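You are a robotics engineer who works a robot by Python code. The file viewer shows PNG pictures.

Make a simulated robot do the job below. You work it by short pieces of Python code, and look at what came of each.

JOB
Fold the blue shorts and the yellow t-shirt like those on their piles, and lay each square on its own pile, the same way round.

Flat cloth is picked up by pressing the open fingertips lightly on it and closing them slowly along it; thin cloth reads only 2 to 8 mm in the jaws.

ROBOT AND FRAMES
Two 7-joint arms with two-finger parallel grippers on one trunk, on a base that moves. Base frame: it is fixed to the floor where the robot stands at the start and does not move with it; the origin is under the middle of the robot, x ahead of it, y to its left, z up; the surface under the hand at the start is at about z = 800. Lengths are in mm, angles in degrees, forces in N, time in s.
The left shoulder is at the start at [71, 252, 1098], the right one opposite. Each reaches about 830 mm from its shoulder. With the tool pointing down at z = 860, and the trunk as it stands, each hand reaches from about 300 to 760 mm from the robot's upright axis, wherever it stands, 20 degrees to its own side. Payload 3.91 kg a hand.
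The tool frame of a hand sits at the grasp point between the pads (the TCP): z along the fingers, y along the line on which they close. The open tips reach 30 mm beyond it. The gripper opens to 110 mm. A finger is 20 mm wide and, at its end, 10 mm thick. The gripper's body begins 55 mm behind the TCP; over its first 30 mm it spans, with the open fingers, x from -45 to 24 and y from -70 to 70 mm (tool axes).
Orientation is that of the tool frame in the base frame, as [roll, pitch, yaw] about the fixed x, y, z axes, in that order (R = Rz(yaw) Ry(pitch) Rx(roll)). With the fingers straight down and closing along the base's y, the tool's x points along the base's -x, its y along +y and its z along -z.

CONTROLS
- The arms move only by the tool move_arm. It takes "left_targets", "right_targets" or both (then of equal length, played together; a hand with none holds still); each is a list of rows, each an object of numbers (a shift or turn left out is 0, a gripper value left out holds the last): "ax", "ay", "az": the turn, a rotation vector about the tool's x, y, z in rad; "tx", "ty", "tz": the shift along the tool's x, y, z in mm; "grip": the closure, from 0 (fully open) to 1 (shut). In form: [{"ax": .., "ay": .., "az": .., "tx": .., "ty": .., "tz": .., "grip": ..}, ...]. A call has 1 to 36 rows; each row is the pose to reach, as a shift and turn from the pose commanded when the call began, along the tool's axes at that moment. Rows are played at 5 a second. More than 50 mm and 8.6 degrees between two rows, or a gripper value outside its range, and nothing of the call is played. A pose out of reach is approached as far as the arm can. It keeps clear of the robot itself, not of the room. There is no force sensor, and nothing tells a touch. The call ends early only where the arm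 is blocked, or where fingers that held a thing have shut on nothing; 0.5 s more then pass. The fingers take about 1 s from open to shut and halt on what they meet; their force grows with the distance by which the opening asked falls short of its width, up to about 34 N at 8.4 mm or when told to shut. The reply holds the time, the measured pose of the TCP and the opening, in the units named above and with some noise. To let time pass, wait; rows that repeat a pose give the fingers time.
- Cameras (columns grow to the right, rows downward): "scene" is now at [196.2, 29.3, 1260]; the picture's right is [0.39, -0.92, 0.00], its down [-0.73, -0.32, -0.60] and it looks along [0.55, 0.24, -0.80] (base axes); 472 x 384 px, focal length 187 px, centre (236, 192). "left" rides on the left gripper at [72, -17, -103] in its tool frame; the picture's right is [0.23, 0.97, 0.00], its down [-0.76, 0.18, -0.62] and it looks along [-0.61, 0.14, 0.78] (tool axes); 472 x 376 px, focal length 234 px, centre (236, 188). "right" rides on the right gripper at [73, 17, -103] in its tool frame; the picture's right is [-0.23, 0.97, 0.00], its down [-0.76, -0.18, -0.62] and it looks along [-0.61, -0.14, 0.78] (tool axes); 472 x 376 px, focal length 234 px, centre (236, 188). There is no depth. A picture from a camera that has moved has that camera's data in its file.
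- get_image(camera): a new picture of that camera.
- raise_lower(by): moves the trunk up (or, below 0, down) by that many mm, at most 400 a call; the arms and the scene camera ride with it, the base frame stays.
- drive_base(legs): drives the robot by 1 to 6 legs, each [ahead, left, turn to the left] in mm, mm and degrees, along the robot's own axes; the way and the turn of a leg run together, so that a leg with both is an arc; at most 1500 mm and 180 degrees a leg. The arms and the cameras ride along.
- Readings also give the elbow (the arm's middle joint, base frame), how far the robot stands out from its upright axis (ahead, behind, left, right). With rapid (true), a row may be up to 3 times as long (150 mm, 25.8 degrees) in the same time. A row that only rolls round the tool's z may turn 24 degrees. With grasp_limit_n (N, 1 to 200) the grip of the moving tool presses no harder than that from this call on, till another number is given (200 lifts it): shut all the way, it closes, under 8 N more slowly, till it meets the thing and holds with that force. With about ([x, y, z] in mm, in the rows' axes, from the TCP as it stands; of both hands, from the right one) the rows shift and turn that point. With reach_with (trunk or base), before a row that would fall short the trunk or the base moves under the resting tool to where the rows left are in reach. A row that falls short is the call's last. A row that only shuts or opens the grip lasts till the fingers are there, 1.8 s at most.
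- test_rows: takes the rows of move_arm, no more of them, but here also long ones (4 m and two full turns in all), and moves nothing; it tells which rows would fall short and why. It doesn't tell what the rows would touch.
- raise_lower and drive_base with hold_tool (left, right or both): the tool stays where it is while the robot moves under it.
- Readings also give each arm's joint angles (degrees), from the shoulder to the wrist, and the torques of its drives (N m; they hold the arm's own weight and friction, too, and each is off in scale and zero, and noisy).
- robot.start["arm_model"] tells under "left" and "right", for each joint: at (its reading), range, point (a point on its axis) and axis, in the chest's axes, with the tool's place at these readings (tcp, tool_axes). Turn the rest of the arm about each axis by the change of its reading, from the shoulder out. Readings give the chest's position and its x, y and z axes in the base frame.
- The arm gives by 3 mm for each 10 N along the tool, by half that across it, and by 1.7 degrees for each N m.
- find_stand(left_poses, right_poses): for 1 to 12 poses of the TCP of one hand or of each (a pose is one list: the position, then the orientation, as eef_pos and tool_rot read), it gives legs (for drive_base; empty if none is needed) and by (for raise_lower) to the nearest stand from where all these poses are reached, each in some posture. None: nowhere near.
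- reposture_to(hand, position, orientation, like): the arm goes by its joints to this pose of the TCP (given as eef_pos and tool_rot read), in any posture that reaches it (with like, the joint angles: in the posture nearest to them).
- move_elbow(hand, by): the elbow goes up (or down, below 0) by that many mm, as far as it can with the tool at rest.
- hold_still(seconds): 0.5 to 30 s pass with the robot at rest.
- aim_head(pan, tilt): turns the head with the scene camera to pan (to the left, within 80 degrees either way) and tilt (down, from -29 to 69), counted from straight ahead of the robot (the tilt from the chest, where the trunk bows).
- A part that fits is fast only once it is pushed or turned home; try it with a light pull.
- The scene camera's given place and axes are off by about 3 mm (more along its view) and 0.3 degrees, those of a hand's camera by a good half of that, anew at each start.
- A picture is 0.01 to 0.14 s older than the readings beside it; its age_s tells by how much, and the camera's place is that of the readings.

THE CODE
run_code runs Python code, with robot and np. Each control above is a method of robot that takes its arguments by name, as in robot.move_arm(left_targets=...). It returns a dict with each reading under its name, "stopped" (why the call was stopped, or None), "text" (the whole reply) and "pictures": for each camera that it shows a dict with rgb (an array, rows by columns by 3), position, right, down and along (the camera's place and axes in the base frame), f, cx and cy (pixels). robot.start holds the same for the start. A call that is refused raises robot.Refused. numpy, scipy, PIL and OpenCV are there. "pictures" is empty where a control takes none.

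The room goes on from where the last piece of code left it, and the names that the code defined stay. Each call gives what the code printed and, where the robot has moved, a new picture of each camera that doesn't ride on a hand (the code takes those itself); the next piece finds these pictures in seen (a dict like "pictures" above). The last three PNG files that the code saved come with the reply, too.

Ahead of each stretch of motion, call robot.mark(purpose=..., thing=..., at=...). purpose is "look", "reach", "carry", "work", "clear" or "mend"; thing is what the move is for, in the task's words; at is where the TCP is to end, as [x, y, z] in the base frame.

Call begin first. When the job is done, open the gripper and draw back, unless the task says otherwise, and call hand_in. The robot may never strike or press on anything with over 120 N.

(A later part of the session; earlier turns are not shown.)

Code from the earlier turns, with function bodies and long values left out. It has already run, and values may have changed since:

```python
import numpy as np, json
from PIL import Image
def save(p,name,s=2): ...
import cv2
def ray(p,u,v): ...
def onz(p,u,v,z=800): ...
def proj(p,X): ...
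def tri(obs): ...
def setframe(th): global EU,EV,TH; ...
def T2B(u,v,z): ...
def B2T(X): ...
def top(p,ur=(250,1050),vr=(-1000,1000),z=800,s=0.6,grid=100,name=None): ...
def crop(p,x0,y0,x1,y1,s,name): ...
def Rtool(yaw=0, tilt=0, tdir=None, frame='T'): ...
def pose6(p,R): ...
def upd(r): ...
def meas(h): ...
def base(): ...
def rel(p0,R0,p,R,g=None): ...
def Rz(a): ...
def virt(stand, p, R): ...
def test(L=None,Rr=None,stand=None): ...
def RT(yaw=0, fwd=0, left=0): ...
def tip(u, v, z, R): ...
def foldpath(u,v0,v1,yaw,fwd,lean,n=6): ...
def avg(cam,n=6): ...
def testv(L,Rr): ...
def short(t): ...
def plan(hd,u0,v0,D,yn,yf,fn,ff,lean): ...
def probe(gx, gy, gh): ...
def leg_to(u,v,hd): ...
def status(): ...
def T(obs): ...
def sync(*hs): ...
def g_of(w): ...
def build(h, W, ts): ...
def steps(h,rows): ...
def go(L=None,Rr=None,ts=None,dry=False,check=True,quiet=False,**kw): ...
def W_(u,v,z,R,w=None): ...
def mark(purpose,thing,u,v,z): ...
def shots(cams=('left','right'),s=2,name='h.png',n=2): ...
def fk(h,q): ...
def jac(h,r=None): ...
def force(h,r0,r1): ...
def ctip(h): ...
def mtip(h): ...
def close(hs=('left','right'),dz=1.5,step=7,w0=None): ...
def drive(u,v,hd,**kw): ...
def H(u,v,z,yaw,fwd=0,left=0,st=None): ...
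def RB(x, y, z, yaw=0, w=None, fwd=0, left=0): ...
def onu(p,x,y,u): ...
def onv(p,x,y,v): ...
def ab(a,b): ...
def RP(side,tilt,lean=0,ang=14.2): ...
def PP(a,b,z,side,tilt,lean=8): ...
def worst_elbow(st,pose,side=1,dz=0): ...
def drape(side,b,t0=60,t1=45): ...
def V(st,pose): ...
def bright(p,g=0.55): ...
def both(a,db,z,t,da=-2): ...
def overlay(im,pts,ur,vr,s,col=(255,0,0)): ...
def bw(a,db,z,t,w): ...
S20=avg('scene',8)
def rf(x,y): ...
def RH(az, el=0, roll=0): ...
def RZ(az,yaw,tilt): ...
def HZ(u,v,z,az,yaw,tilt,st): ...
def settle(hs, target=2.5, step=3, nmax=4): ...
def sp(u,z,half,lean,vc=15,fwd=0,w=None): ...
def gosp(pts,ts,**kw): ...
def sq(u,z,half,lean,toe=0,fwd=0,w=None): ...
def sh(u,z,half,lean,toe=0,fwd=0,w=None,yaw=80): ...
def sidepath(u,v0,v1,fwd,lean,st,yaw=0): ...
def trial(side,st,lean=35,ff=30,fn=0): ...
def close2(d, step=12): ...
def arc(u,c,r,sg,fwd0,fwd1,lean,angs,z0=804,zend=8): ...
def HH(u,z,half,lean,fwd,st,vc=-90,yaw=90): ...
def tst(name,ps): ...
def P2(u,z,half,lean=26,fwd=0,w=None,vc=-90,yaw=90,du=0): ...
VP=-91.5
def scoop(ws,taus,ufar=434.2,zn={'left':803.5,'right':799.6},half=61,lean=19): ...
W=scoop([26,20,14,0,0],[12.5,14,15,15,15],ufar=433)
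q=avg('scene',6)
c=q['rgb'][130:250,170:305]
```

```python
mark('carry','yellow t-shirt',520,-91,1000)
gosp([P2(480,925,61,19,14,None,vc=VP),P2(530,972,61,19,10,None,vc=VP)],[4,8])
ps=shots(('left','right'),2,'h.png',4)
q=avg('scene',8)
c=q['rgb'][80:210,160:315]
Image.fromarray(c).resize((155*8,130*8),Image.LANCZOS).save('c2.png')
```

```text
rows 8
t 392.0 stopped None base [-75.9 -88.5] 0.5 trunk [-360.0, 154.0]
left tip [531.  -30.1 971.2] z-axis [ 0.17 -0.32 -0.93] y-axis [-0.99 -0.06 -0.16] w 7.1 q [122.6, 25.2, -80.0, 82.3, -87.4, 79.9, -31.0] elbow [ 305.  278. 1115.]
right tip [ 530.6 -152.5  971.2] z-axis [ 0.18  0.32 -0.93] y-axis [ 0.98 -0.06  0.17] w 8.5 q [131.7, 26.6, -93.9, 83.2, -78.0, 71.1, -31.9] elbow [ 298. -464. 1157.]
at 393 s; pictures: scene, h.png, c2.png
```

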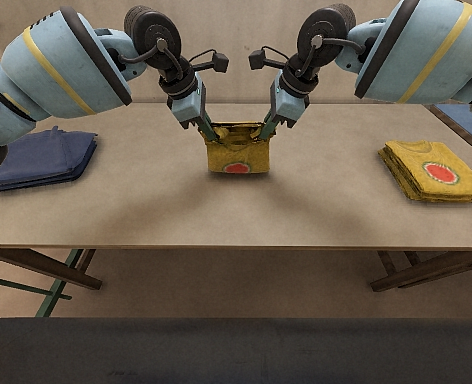

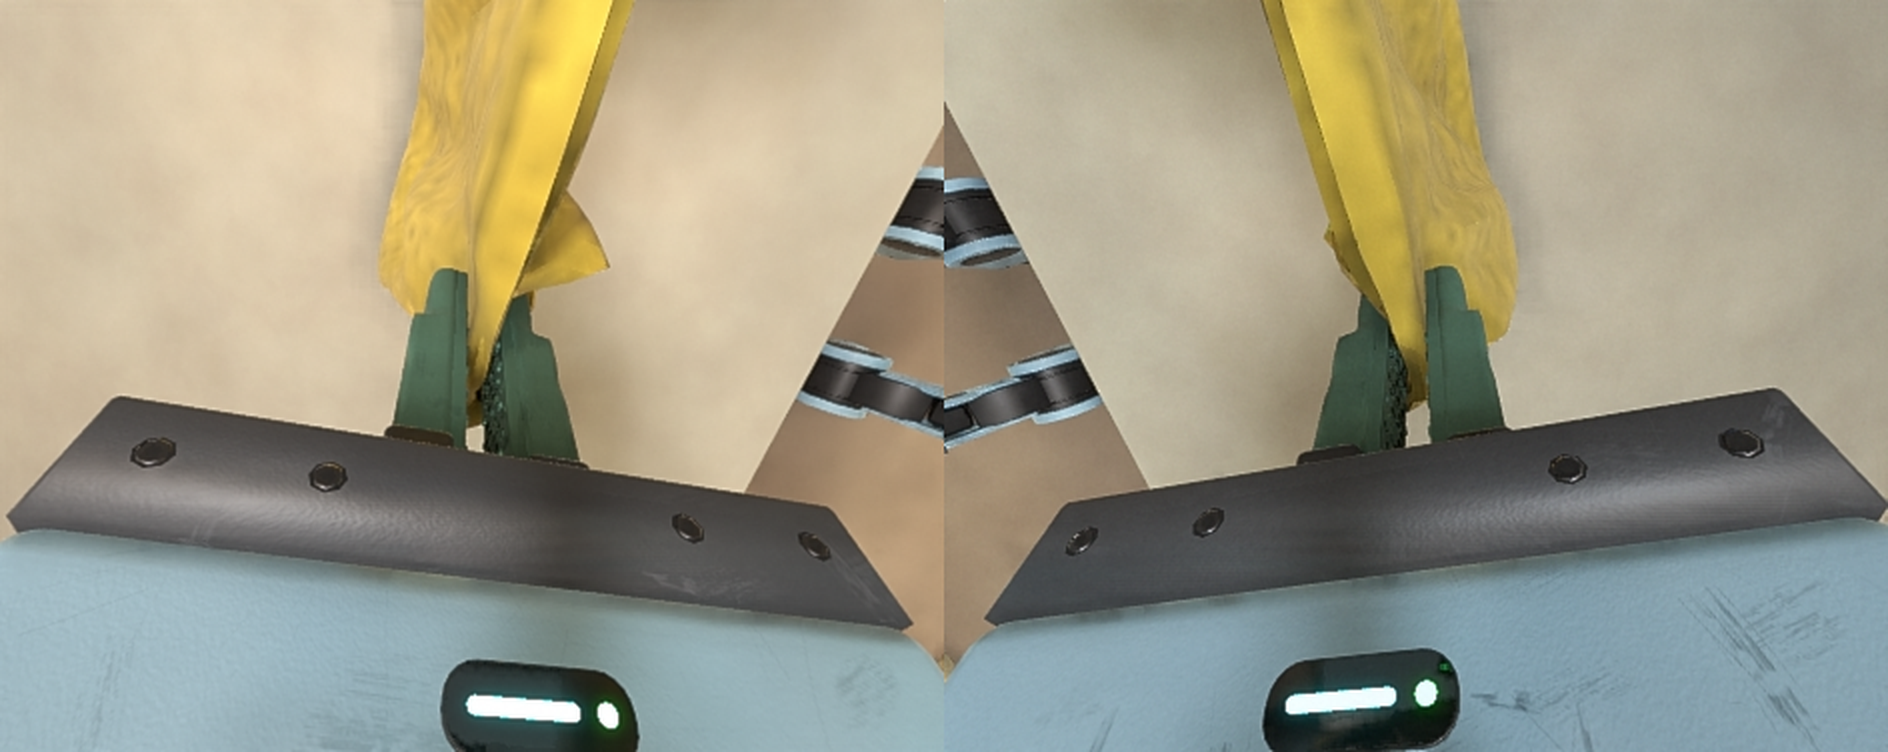

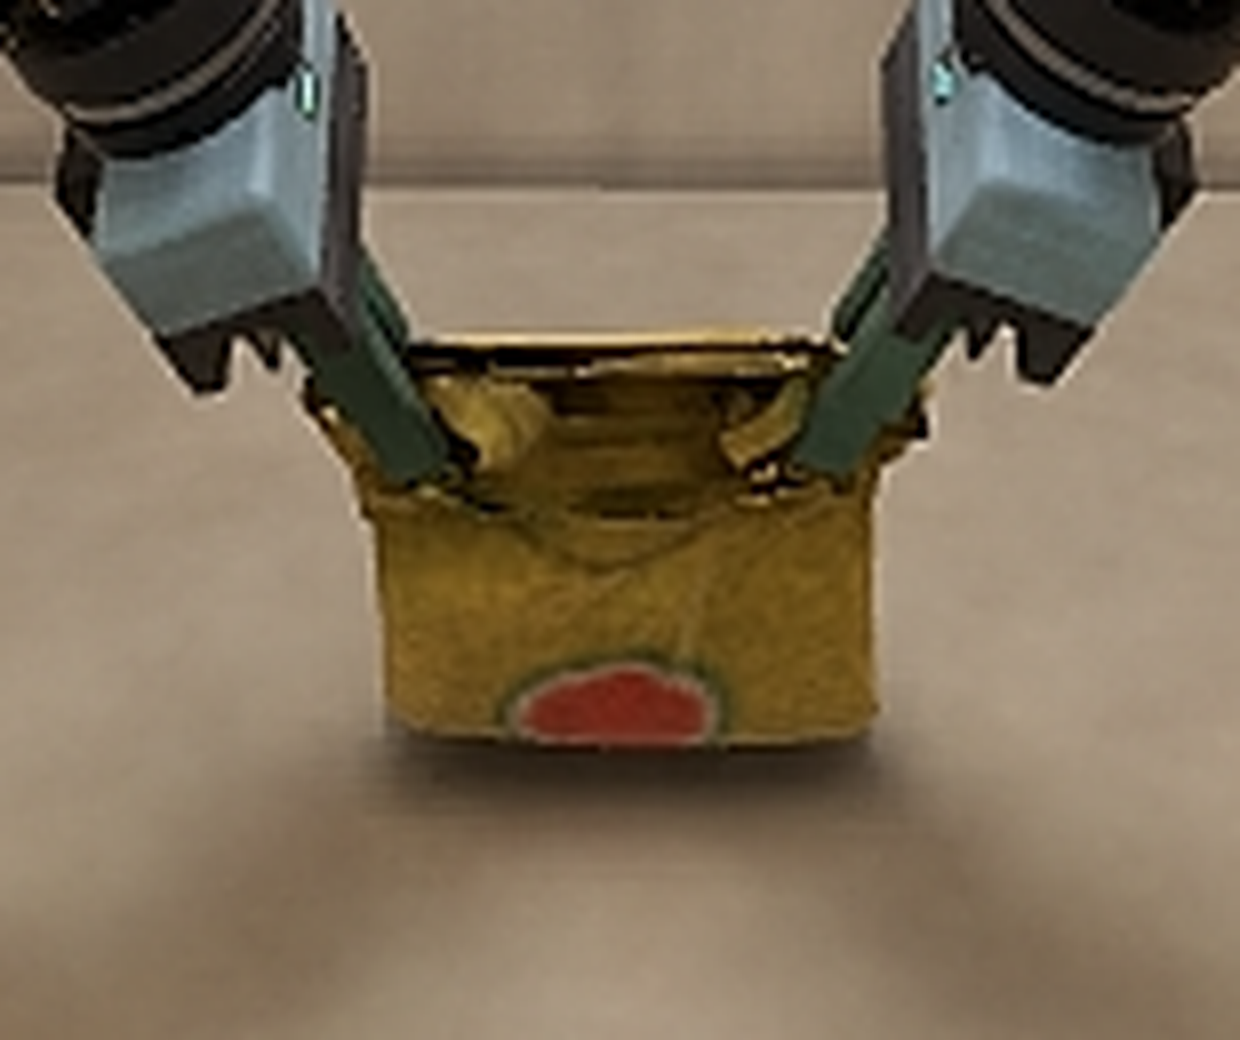

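```python
q=avg('scene',8)
a=[top(x,(380,740),(-860,-540),z=858,s=2.2,grid=50) for x in (q,S20)]
Image.fromarray(np.hstack(a)).save('pile.png')
for st in [(100,-580,0),(90,-590,0),(110,-570,0)]:
    tst(f'pile {st}',[HH(st[0]+390,1095,61,19,-8,st,-696),HH(455,1075,61,19,-18,st,-696),HH(435,1045,61,19,-22,st,-696),HH(520,1000,61,19,-30,st,-696),HH(607,882,61,19,-42,st,-696),HH(625,882,61,19,-38,st,-696),HH(660,884,63,19,-26,st,-696),HH(690,915,70,19,-12,st,-696)])
```

```text
pile (100, -580, 0) : every row is in reach
pile (90, -590, 0) : left hand would fall short: row 6 (row 6: the arm would meet the robot's body; short by 18.0 mm and 4.0 degrees
pile (110, -570, 0) : every row is in reach
at 393 s; pictures: scene, pile.png
```

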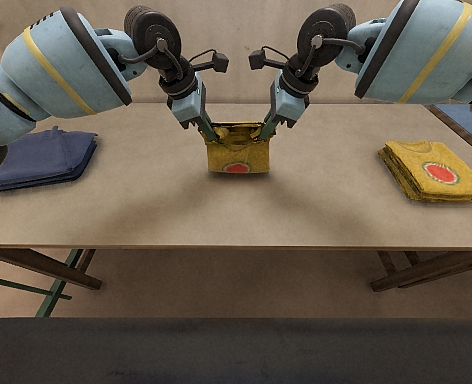

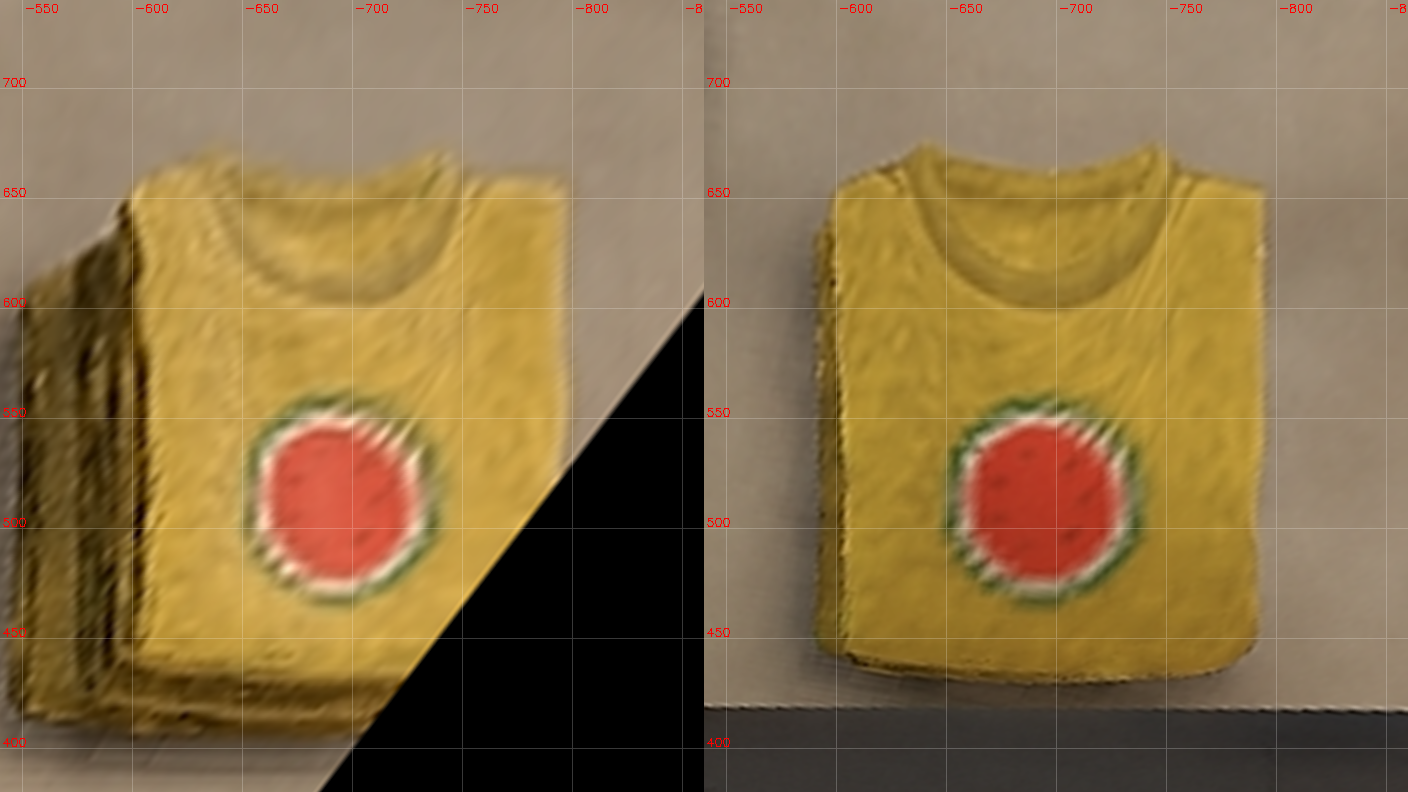

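```python
mark('carry','yellow t-shirt',490,-695,1125)
gosp([P2(525,1040,61,19,4,None,vc=-95),P2(430,1092,61,19,-3,None,vc=-145),P2(320,1098,61,19,-8,None,vc=-205)],[4,9,15])
q=avg('scene',6)
c=q['rgb'][60:330,200:472]
Image.fromarray(c).resize((272*4,270*4),Image.LANCZOS).save('c2.png')
ps=shots(('left','right'),2,'h.png',3)
```

```text
rows 15
t 396.2 stopped None base [-75.9 -88.4] 0.5 trunk [-360.0, 154.0]
left tip [ 320.6 -143.5 1096.8] z-axis [-0.14 -0.32 -0.94] y-axis [-0.99  0.04  0.13] w 6.9 q [134.6, 13.2, -71.0, 95.4, -64.1, 91.4, -2.0] elbow [ 309.  211. 1189.]
right tip [ 321.1 -266.1 1097.6] z-axis [-0.13  0.33 -0.94] y-axis [ 0.99  0.05 -0.13] w 8.5 q [144.3, 51.9, -82.6, 110.9, -50.2, 94.3, -24.0] elbow [ 202. -585. 1194.]
at 399 s; pictures: scene, c2.png, h.png
```

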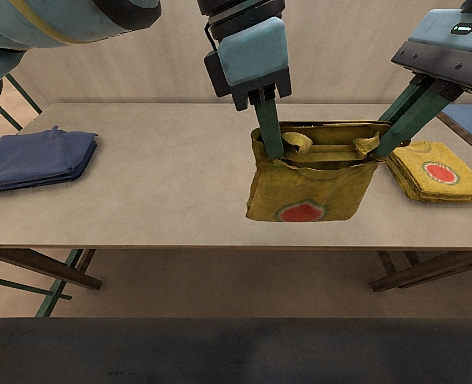

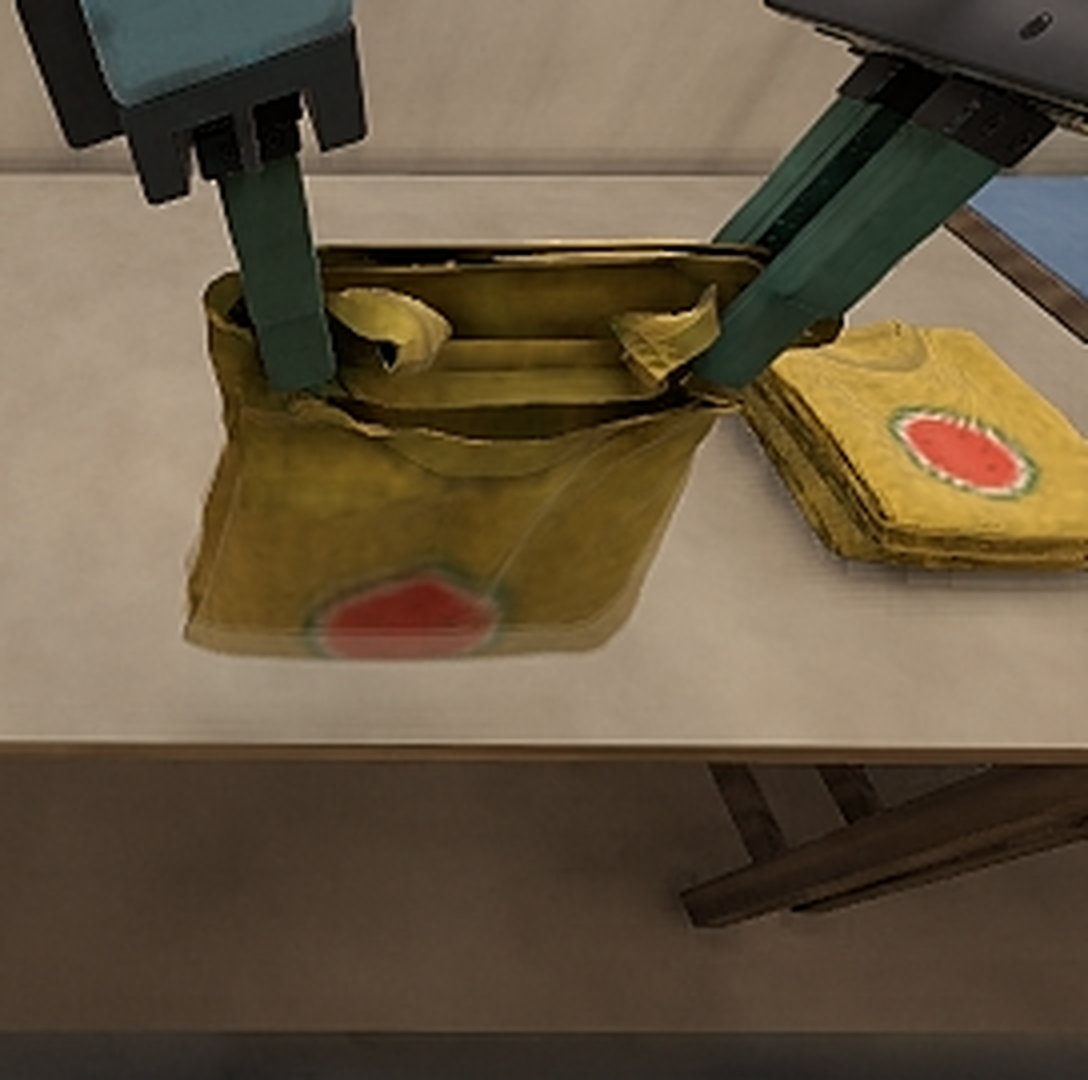

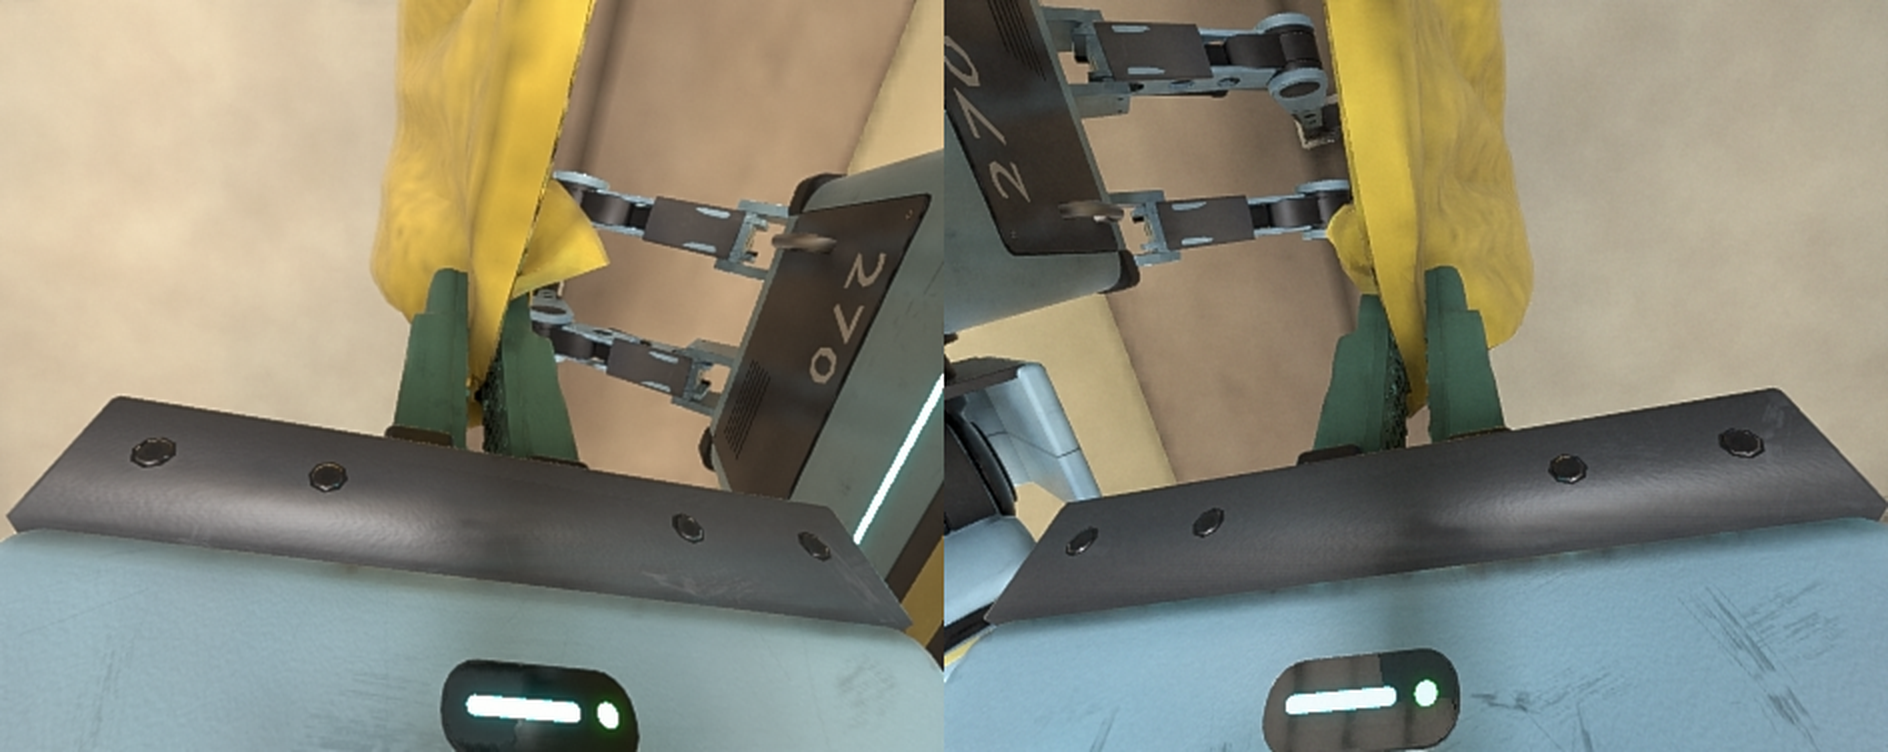

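```python
print('trestle foot',B2T(onz(q,376,288,0)) if True else '')
drive(103,-578,0)
q=avg('scene',6); S55=q
c=q['rgb'][60:330,200:472]
Image.fromarray(c).resize((272*4,270*4),Image.LANCZOS).save('c2.png')
ps=shots(('left','right'),2,'h.png',3); L28,R25=ps
a=[top(x,(380,740),(-860,-540),z=858,s=1.8,grid=50) for x in (L28,q,R25)]
Image.fromarray(np.hstack(a)).save('pile.png')
```

```text
trestle foot [ 366.5366344  -943.56415482    0.        ]
t 403.7 stopped None base [  93.5 -582.6] -0.4 trunk [-360.0, 154.0]
left tip [ 495.1 -639.  1096.3] z-axis [-0.14 -0.32 -0.94] y-axis [-0.99  0.05  0.13] w 6.9 q [134.6, 13.2, -71.1, 95.4, -64.2, 91.5, -2.1] elbow [ 486. -283. 1189.]
right tip [ 494.2 -761.5 1097.1] z-axis [-0.14  0.33 -0.93] y-axis [ 0.99  0.04 -0.13] w 8.5 q [144.2, 51.8, -82.6, 110.7, -49.9, 94.5, -24.0] elbow [  372. -1078.  1194.]
at 405 s; pictures: scene, c2.png, h.png, pile.png
```

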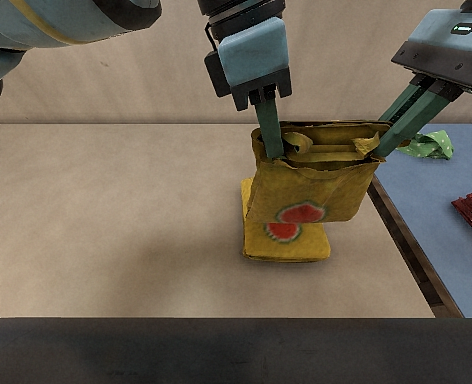

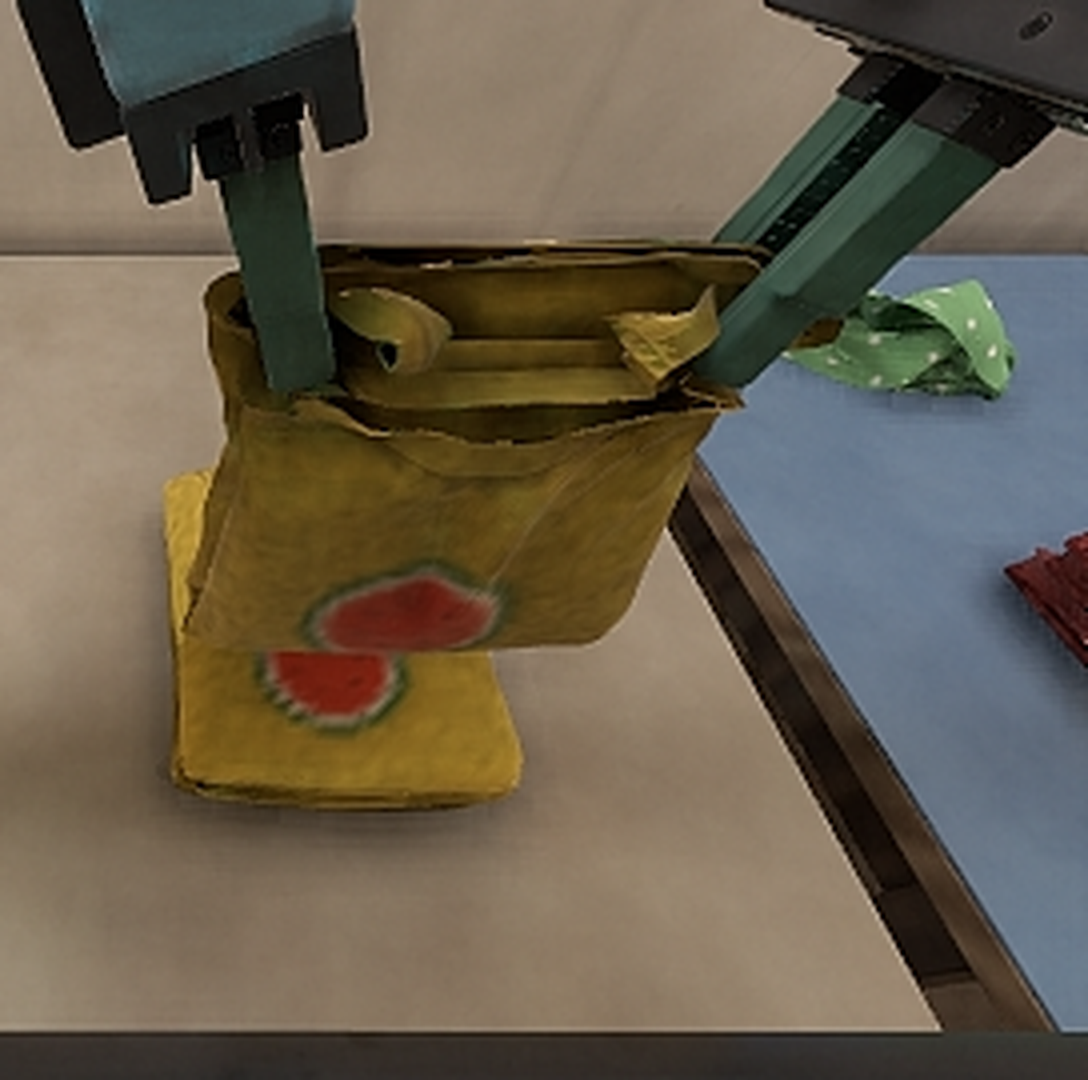

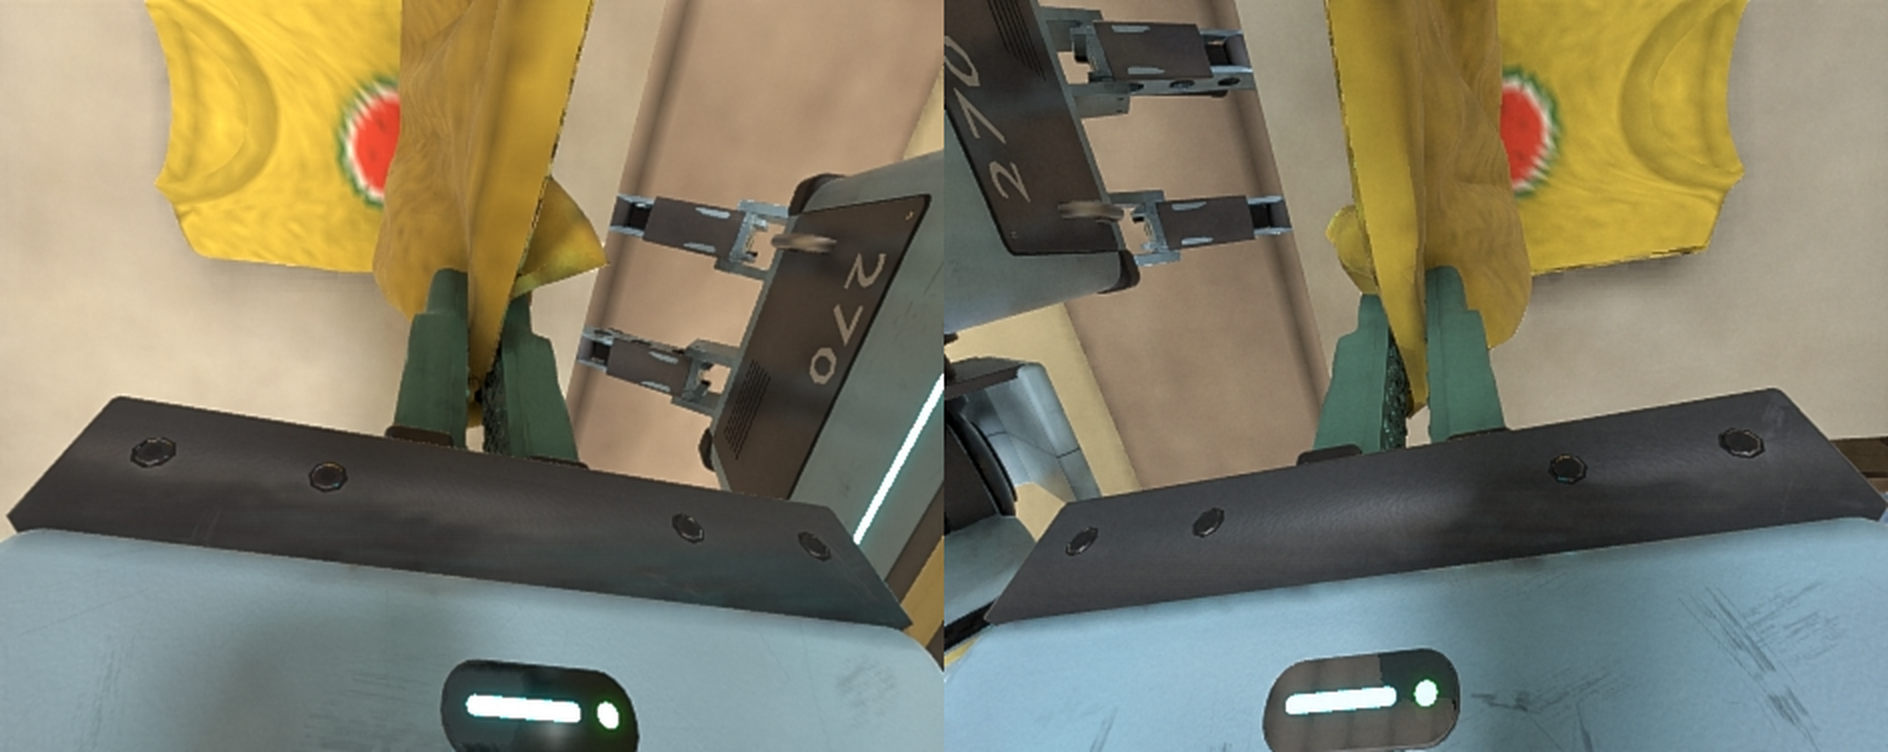

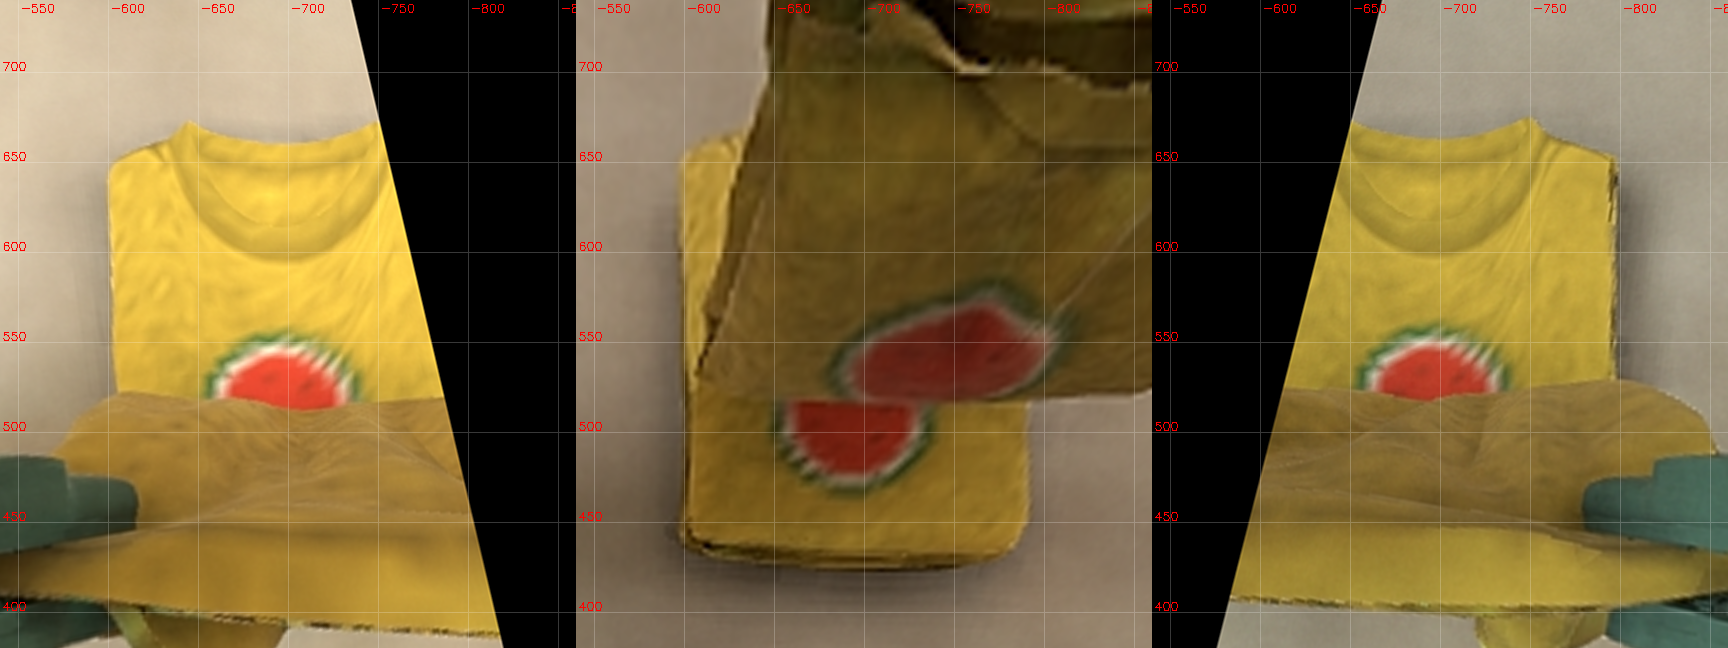

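```python
def front(p,u,vr=(-840,-560),zr=(860,1150),s=3,name=None):
    Hh=int((zr[1]-zr[0])*s);W=int((vr[1]-vr[0])*s)
    zz=zr[1]-(np.arange(Hh)+.5)/s; vv=vr[1]-(np.arange(W)+.5)/s
    Z,Vv=np.meshgrid(zz,vv,indexing='ij')
    X=u*EU+Vv[...,None]*EV+Z[...,None]*np.array([0,0,1.])
    qq=proj(p,X)
    im=cv2.remap(np.ascontiguousarray(p['rgb']),(qq[...,0]-.5).astype(np.float32),(qq[...,1]-.5).astype(np.float32),cv2.INTER_CUBIC)
    im=np.clip(im*1.5,0,255).astype(np.uint8)
    for z in range(int(np.ceil(zr[0]/25))*25,zr[1],25):
        y=int((zr[1]-z)*s);cv2.line(im,(0,y),(30,y),(255,255,255),1);cv2.putText(im,str(z),(2,y-2),0,.45,(255,0,0),1)
    for v in range(int(np.ceil(vr[0]/50))*50,vr[1],50):
        x=int((vr[1]-v)*s);cv2.line(im,(x,0),(x,Hh),(255,255,255),1);cv2.putText(im,str(v),(x+2,14),0,.45,(255,0,0),1)
    if name: Image.fromarray(im).save(name)
    return im
q=avg('scene',6)
Image.fromarray(np.hstack([front(q,485),front(q,472)])).save('f.png')
```

```text
at 405 s; pictures: f.png
```

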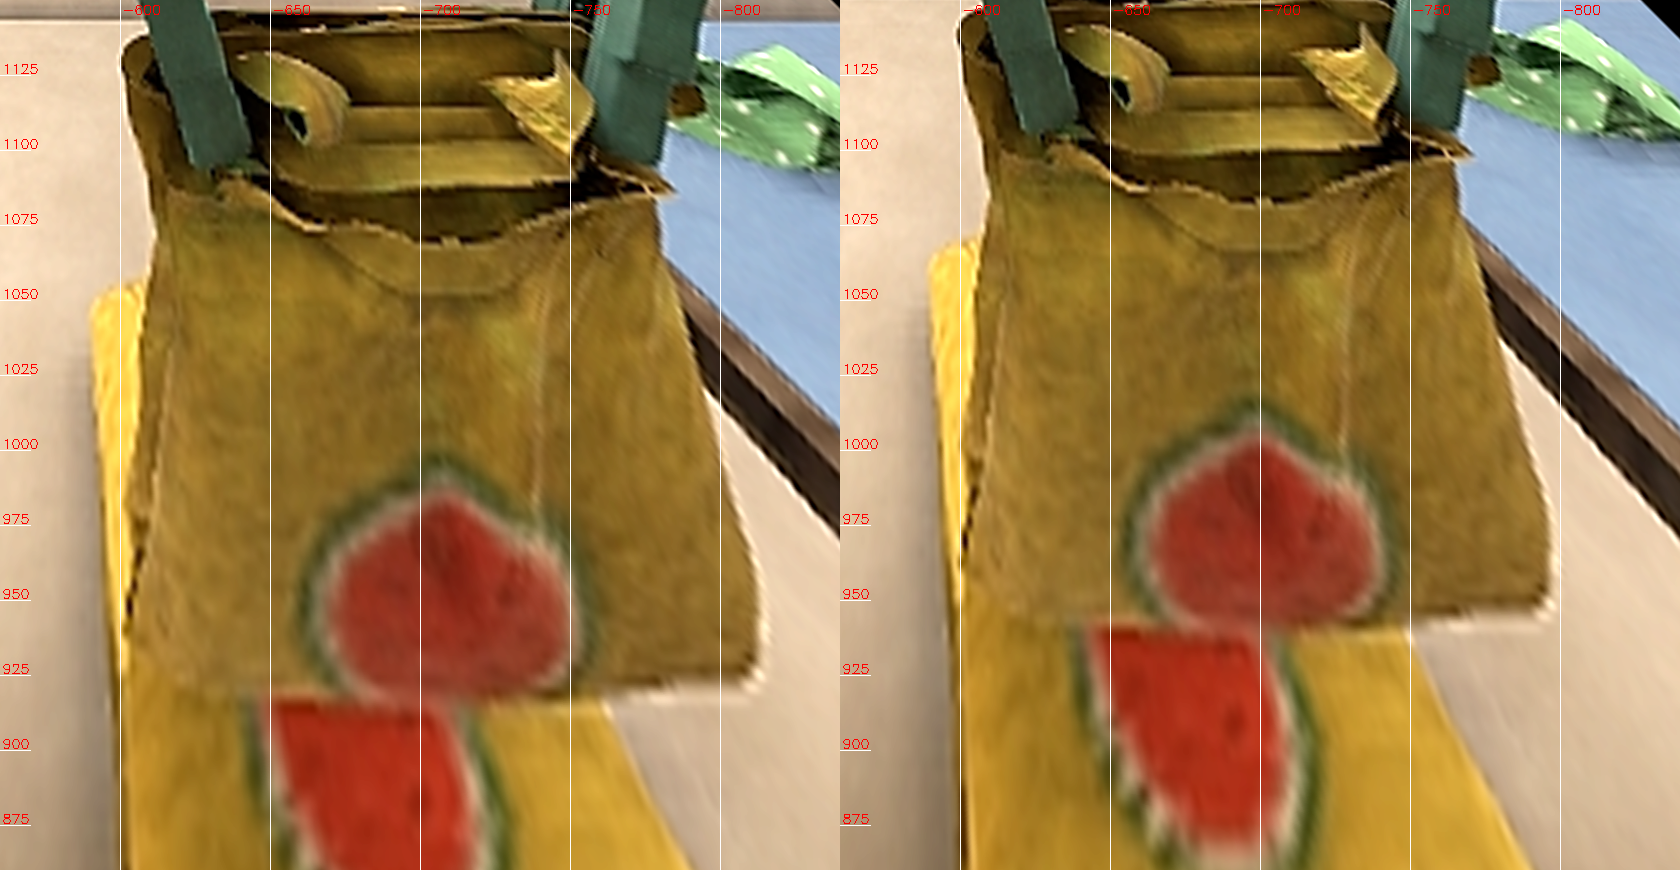

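```python
VQ=-698
def Q2(u,z,fwd,w=None,half=61,lean=19,dzl=1.5):
    return W_(u,VQ+half,z+dzl,RT(90,fwd,-lean),w),W_(u,VQ-half,z-dzl,RT(-90,fwd,lean),w)
path=[Q2(458,1076,-15),Q2(440,1050,-20),Q2(478,1028,-26),Q2(538,992,-32),Q2(588,936,-37)]
rest=[Q2(617,884,-40),Q2(630,883,-36,24),Q2(665,884,-24,26,63),Q2(690,915,-12,36,70)]
gosp(path+rest,[4,8,12,16,20,24,27,31,35],dry=True)
mark('carry','yellow t-shirt',636,-698,903)
gosp(path,[4,8,12,16,21])
q=avg('scene',6)
c=q['rgb'][110:290,200:400]
Image.fromarray(c).resize((200*6,180*6),Image.LANCZOS).save('c2.png')
ps=shots(('left','right'),2,'h.png',3)
a=[top(x,(380,740),(-860,-540),z=872,s=1.8,grid=50) for x in (ps[0],q,ps[1])]
Image.fromarray(np.hstack(a)).save('pile.png')
```

```text
rows 35 TEST: every row is in reach
rows 21
t 409.6 stopped None base [  93.4 -582.3] -0.4 trunk [-360.0, 154.0]
left tip [ 587.3 -636.2  938.1] z-axis [-0.6  -0.26 -0.76] y-axis [-0.8   0.19  0.57] w 6.9 q [115.7, -0.3, -77.6, 50.9, -60.9, 105.6, -37.7] elbow [ 501. -362. 1075.]
right tip [ 587.7 -757.8  935. ] z-axis [-0.6   0.26 -0.75] y-axis [ 0.8   0.2  -0.57] w 7.6 q [122.5, 32.0, -93.1, 71.6, -50.0, 106.7, -51.8] elbow [ 463. -987. 1105.]
at 413 s; pictures: scene, c2.png, h.png, pile.png
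```

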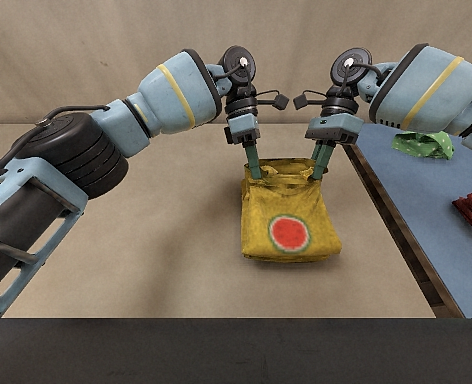

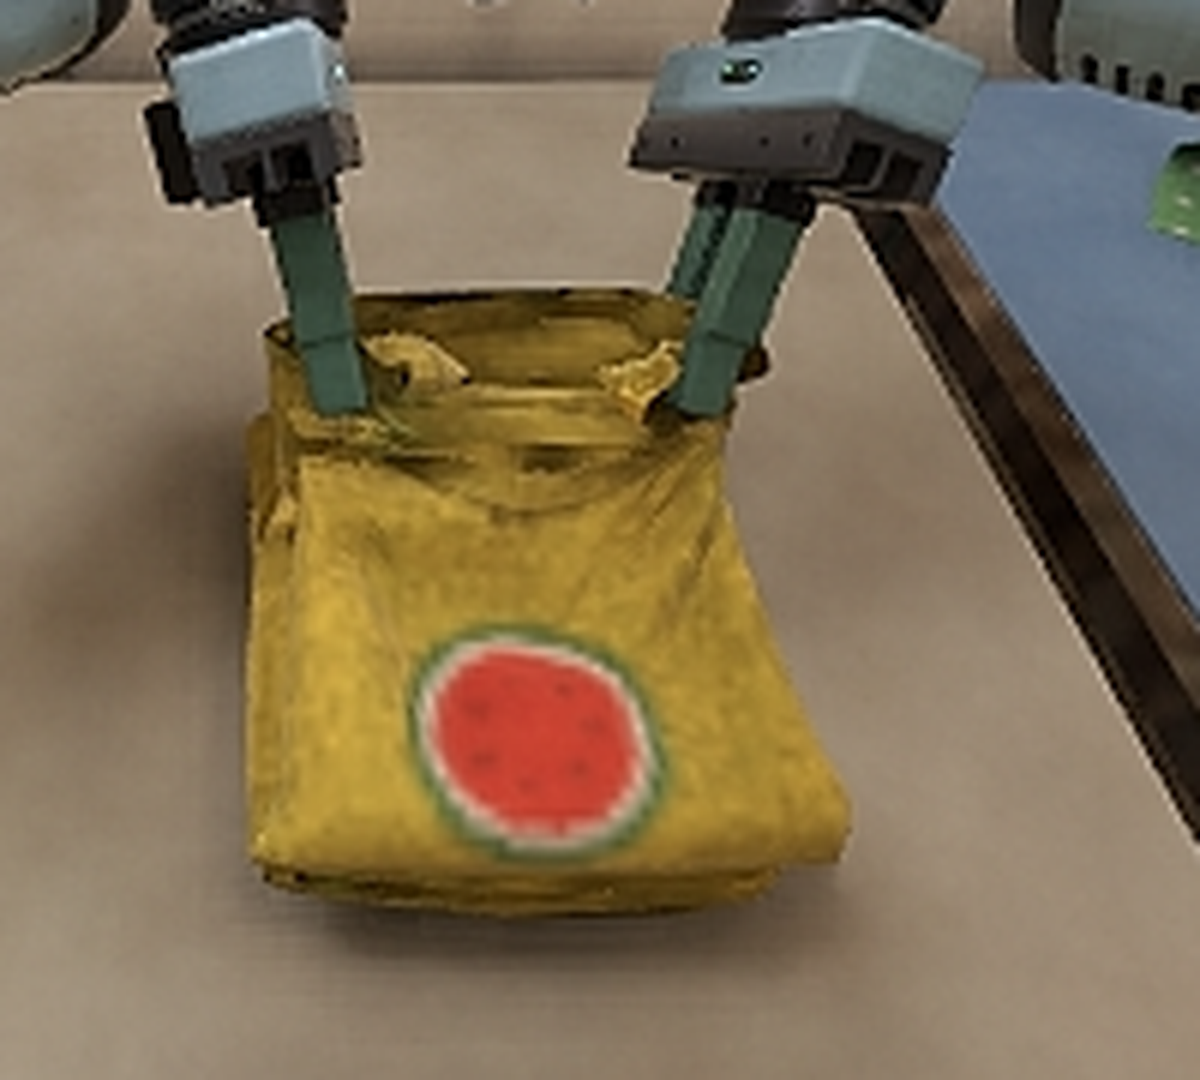

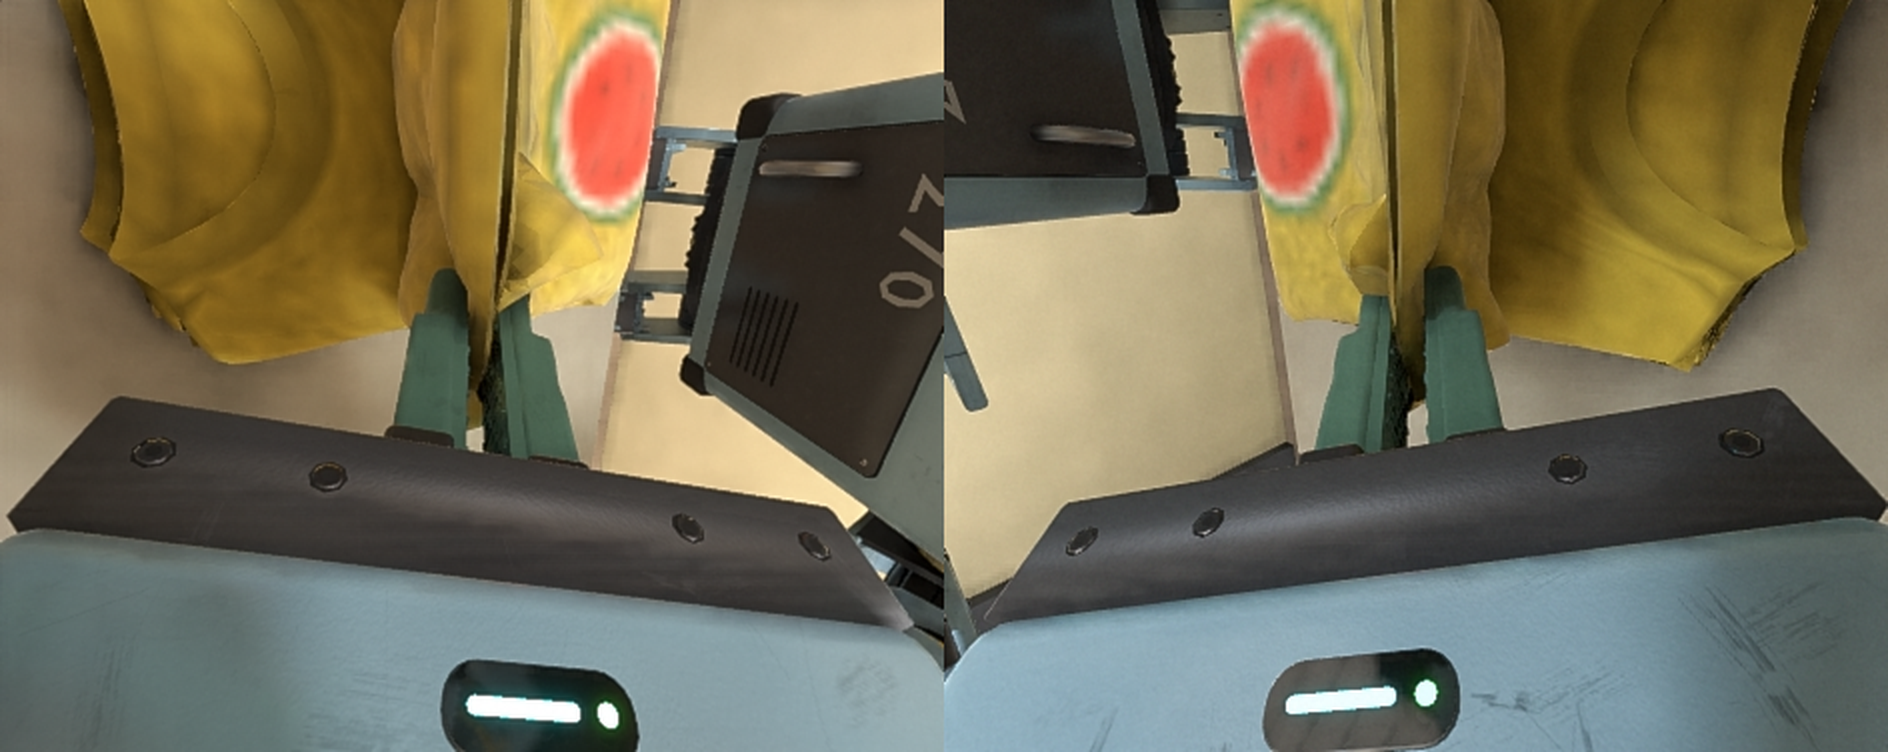

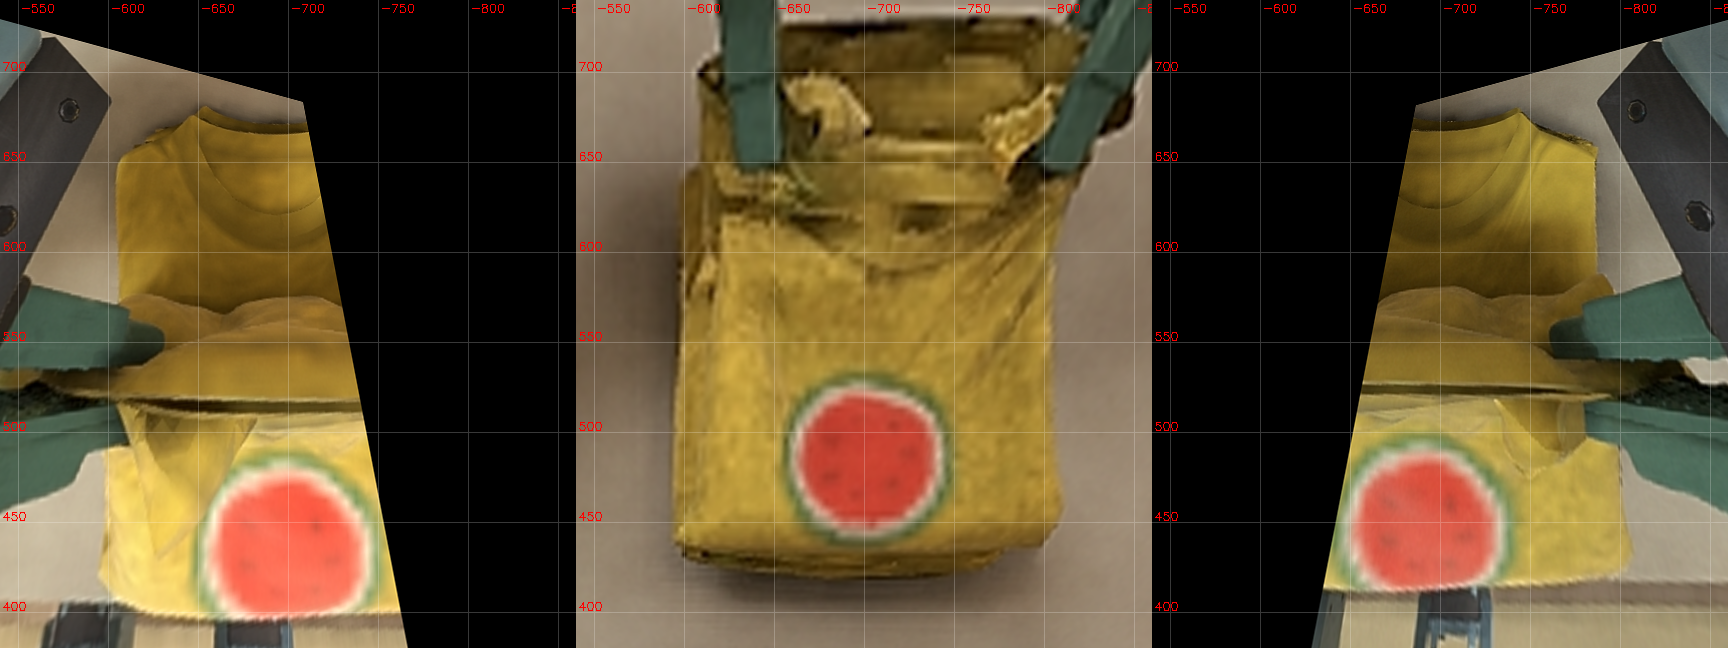

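```python
mark('carry','yellow t-shirt',642,-697,906)
VQ=-697
gosp([Q2(610,908,-39),Q2(623,885,-40)],[3,7])
q=avg('scene',6)
c=q['rgb'][110:290,200:400]
Image.fromarray(c).resize((200*6,180*6),Image.LANCZOS).save('c2.png')
ps=shots(('left','right'),2,'h.png',3)
a=[top(x,(380,740),(-860,-540),z=878,s=1.8,grid=50) for x in (ps[0],q,ps[1])]
Image.fromarray(np.hstack(a)).save('pile.png')
```

```text
rows 7 TEST: left hand would fall short: row 6, 7 (row 6: the arm is stretched; short by 5.0 mm and 0.0 degrees; the last pose is in reach with the trunk moved by -50.0 mm; with reach_with the robot looks for a place from which the rows are in reach)
Traceback (most recent call last):
  File "code132", line 3, in <module>
    gosp([Q2(610,908,-39),Q2(623,885,-40)],[3,7])
    ~~~~^^^^^^^^^^^^^^^^^^^^^^^^^^^^^^^^^^^^^^^^^
  File "code74", line 3, in gosp
    def gosp(pts,ts,**kw): return go([p[0] for p in pts],[p[1] for p in pts],ts,**kw)
                                  ~~^^^^^^^^^^^^^^^^^^^^^^^^^^^^^^^^^^^^^^^^^^^^^^^^^
  File "code15", line 51, in go
    if not dry: raise RuntimeError('not played')
                ^^^^^^^^^^^^^^^^^^^^^^^^^^^^^^^^
RuntimeError: not played
at 413 s; pictures: scene
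```

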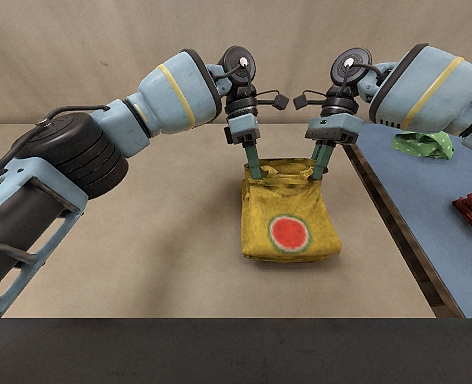

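```python
gosp([Q2(610,908,-37),Q2(623,885,-36),Q2(637,884,-32,26),Q2(672,884,-20,26,63),Q2(695,912,-10,36,70)],[3,7,10,14,18],dry=True)
gosp([Q2(610,908,-37),Q2(623,885,-36)],[3,7])
q=avg('scene',6)
c=q['rgb'][110:290,200:400]
Image.fromarray(c).resize((200*6,180*6),Image.LANCZOS).save('c2.png')
ps=shots(('left','right'),2,'h.png',3)
a=[top(x,(380,740),(-860,-540),z=878,s=1.8,grid=50) for x in (ps[0],q,ps[1])]
Image.fromarray(np.hstack(a)).save('pile.png')
```

```text
rows 18 TEST: every row is in reach
rows 7
t 418.7 stopped None base [  93.4 -582.3] -0.4 trunk [-360.0, 154.0]
left tip [ 622.5 -636.3  887.3] z-axis [-0.59 -0.26 -0.77] y-axis [-0.81  0.19  0.55] w 6.9 q [113.9, -9.0, -80.7, 28.9, -65.5, 107.2, -52.8] elbow [ 491. -413. 1064.]
right tip [ 622.4 -756.6  884.3] z-axis [-0.59  0.26 -0.76] y-axis [ 0.81  0.2  -0.56] w 7.6 q [117.9, 25.8, -94.1, 58.4, -54.9, 106.5, -60.6] elbow [ 477. -953. 1080.]
at 419 s; pictures: scene, c2.png, h.png, pile.png
```

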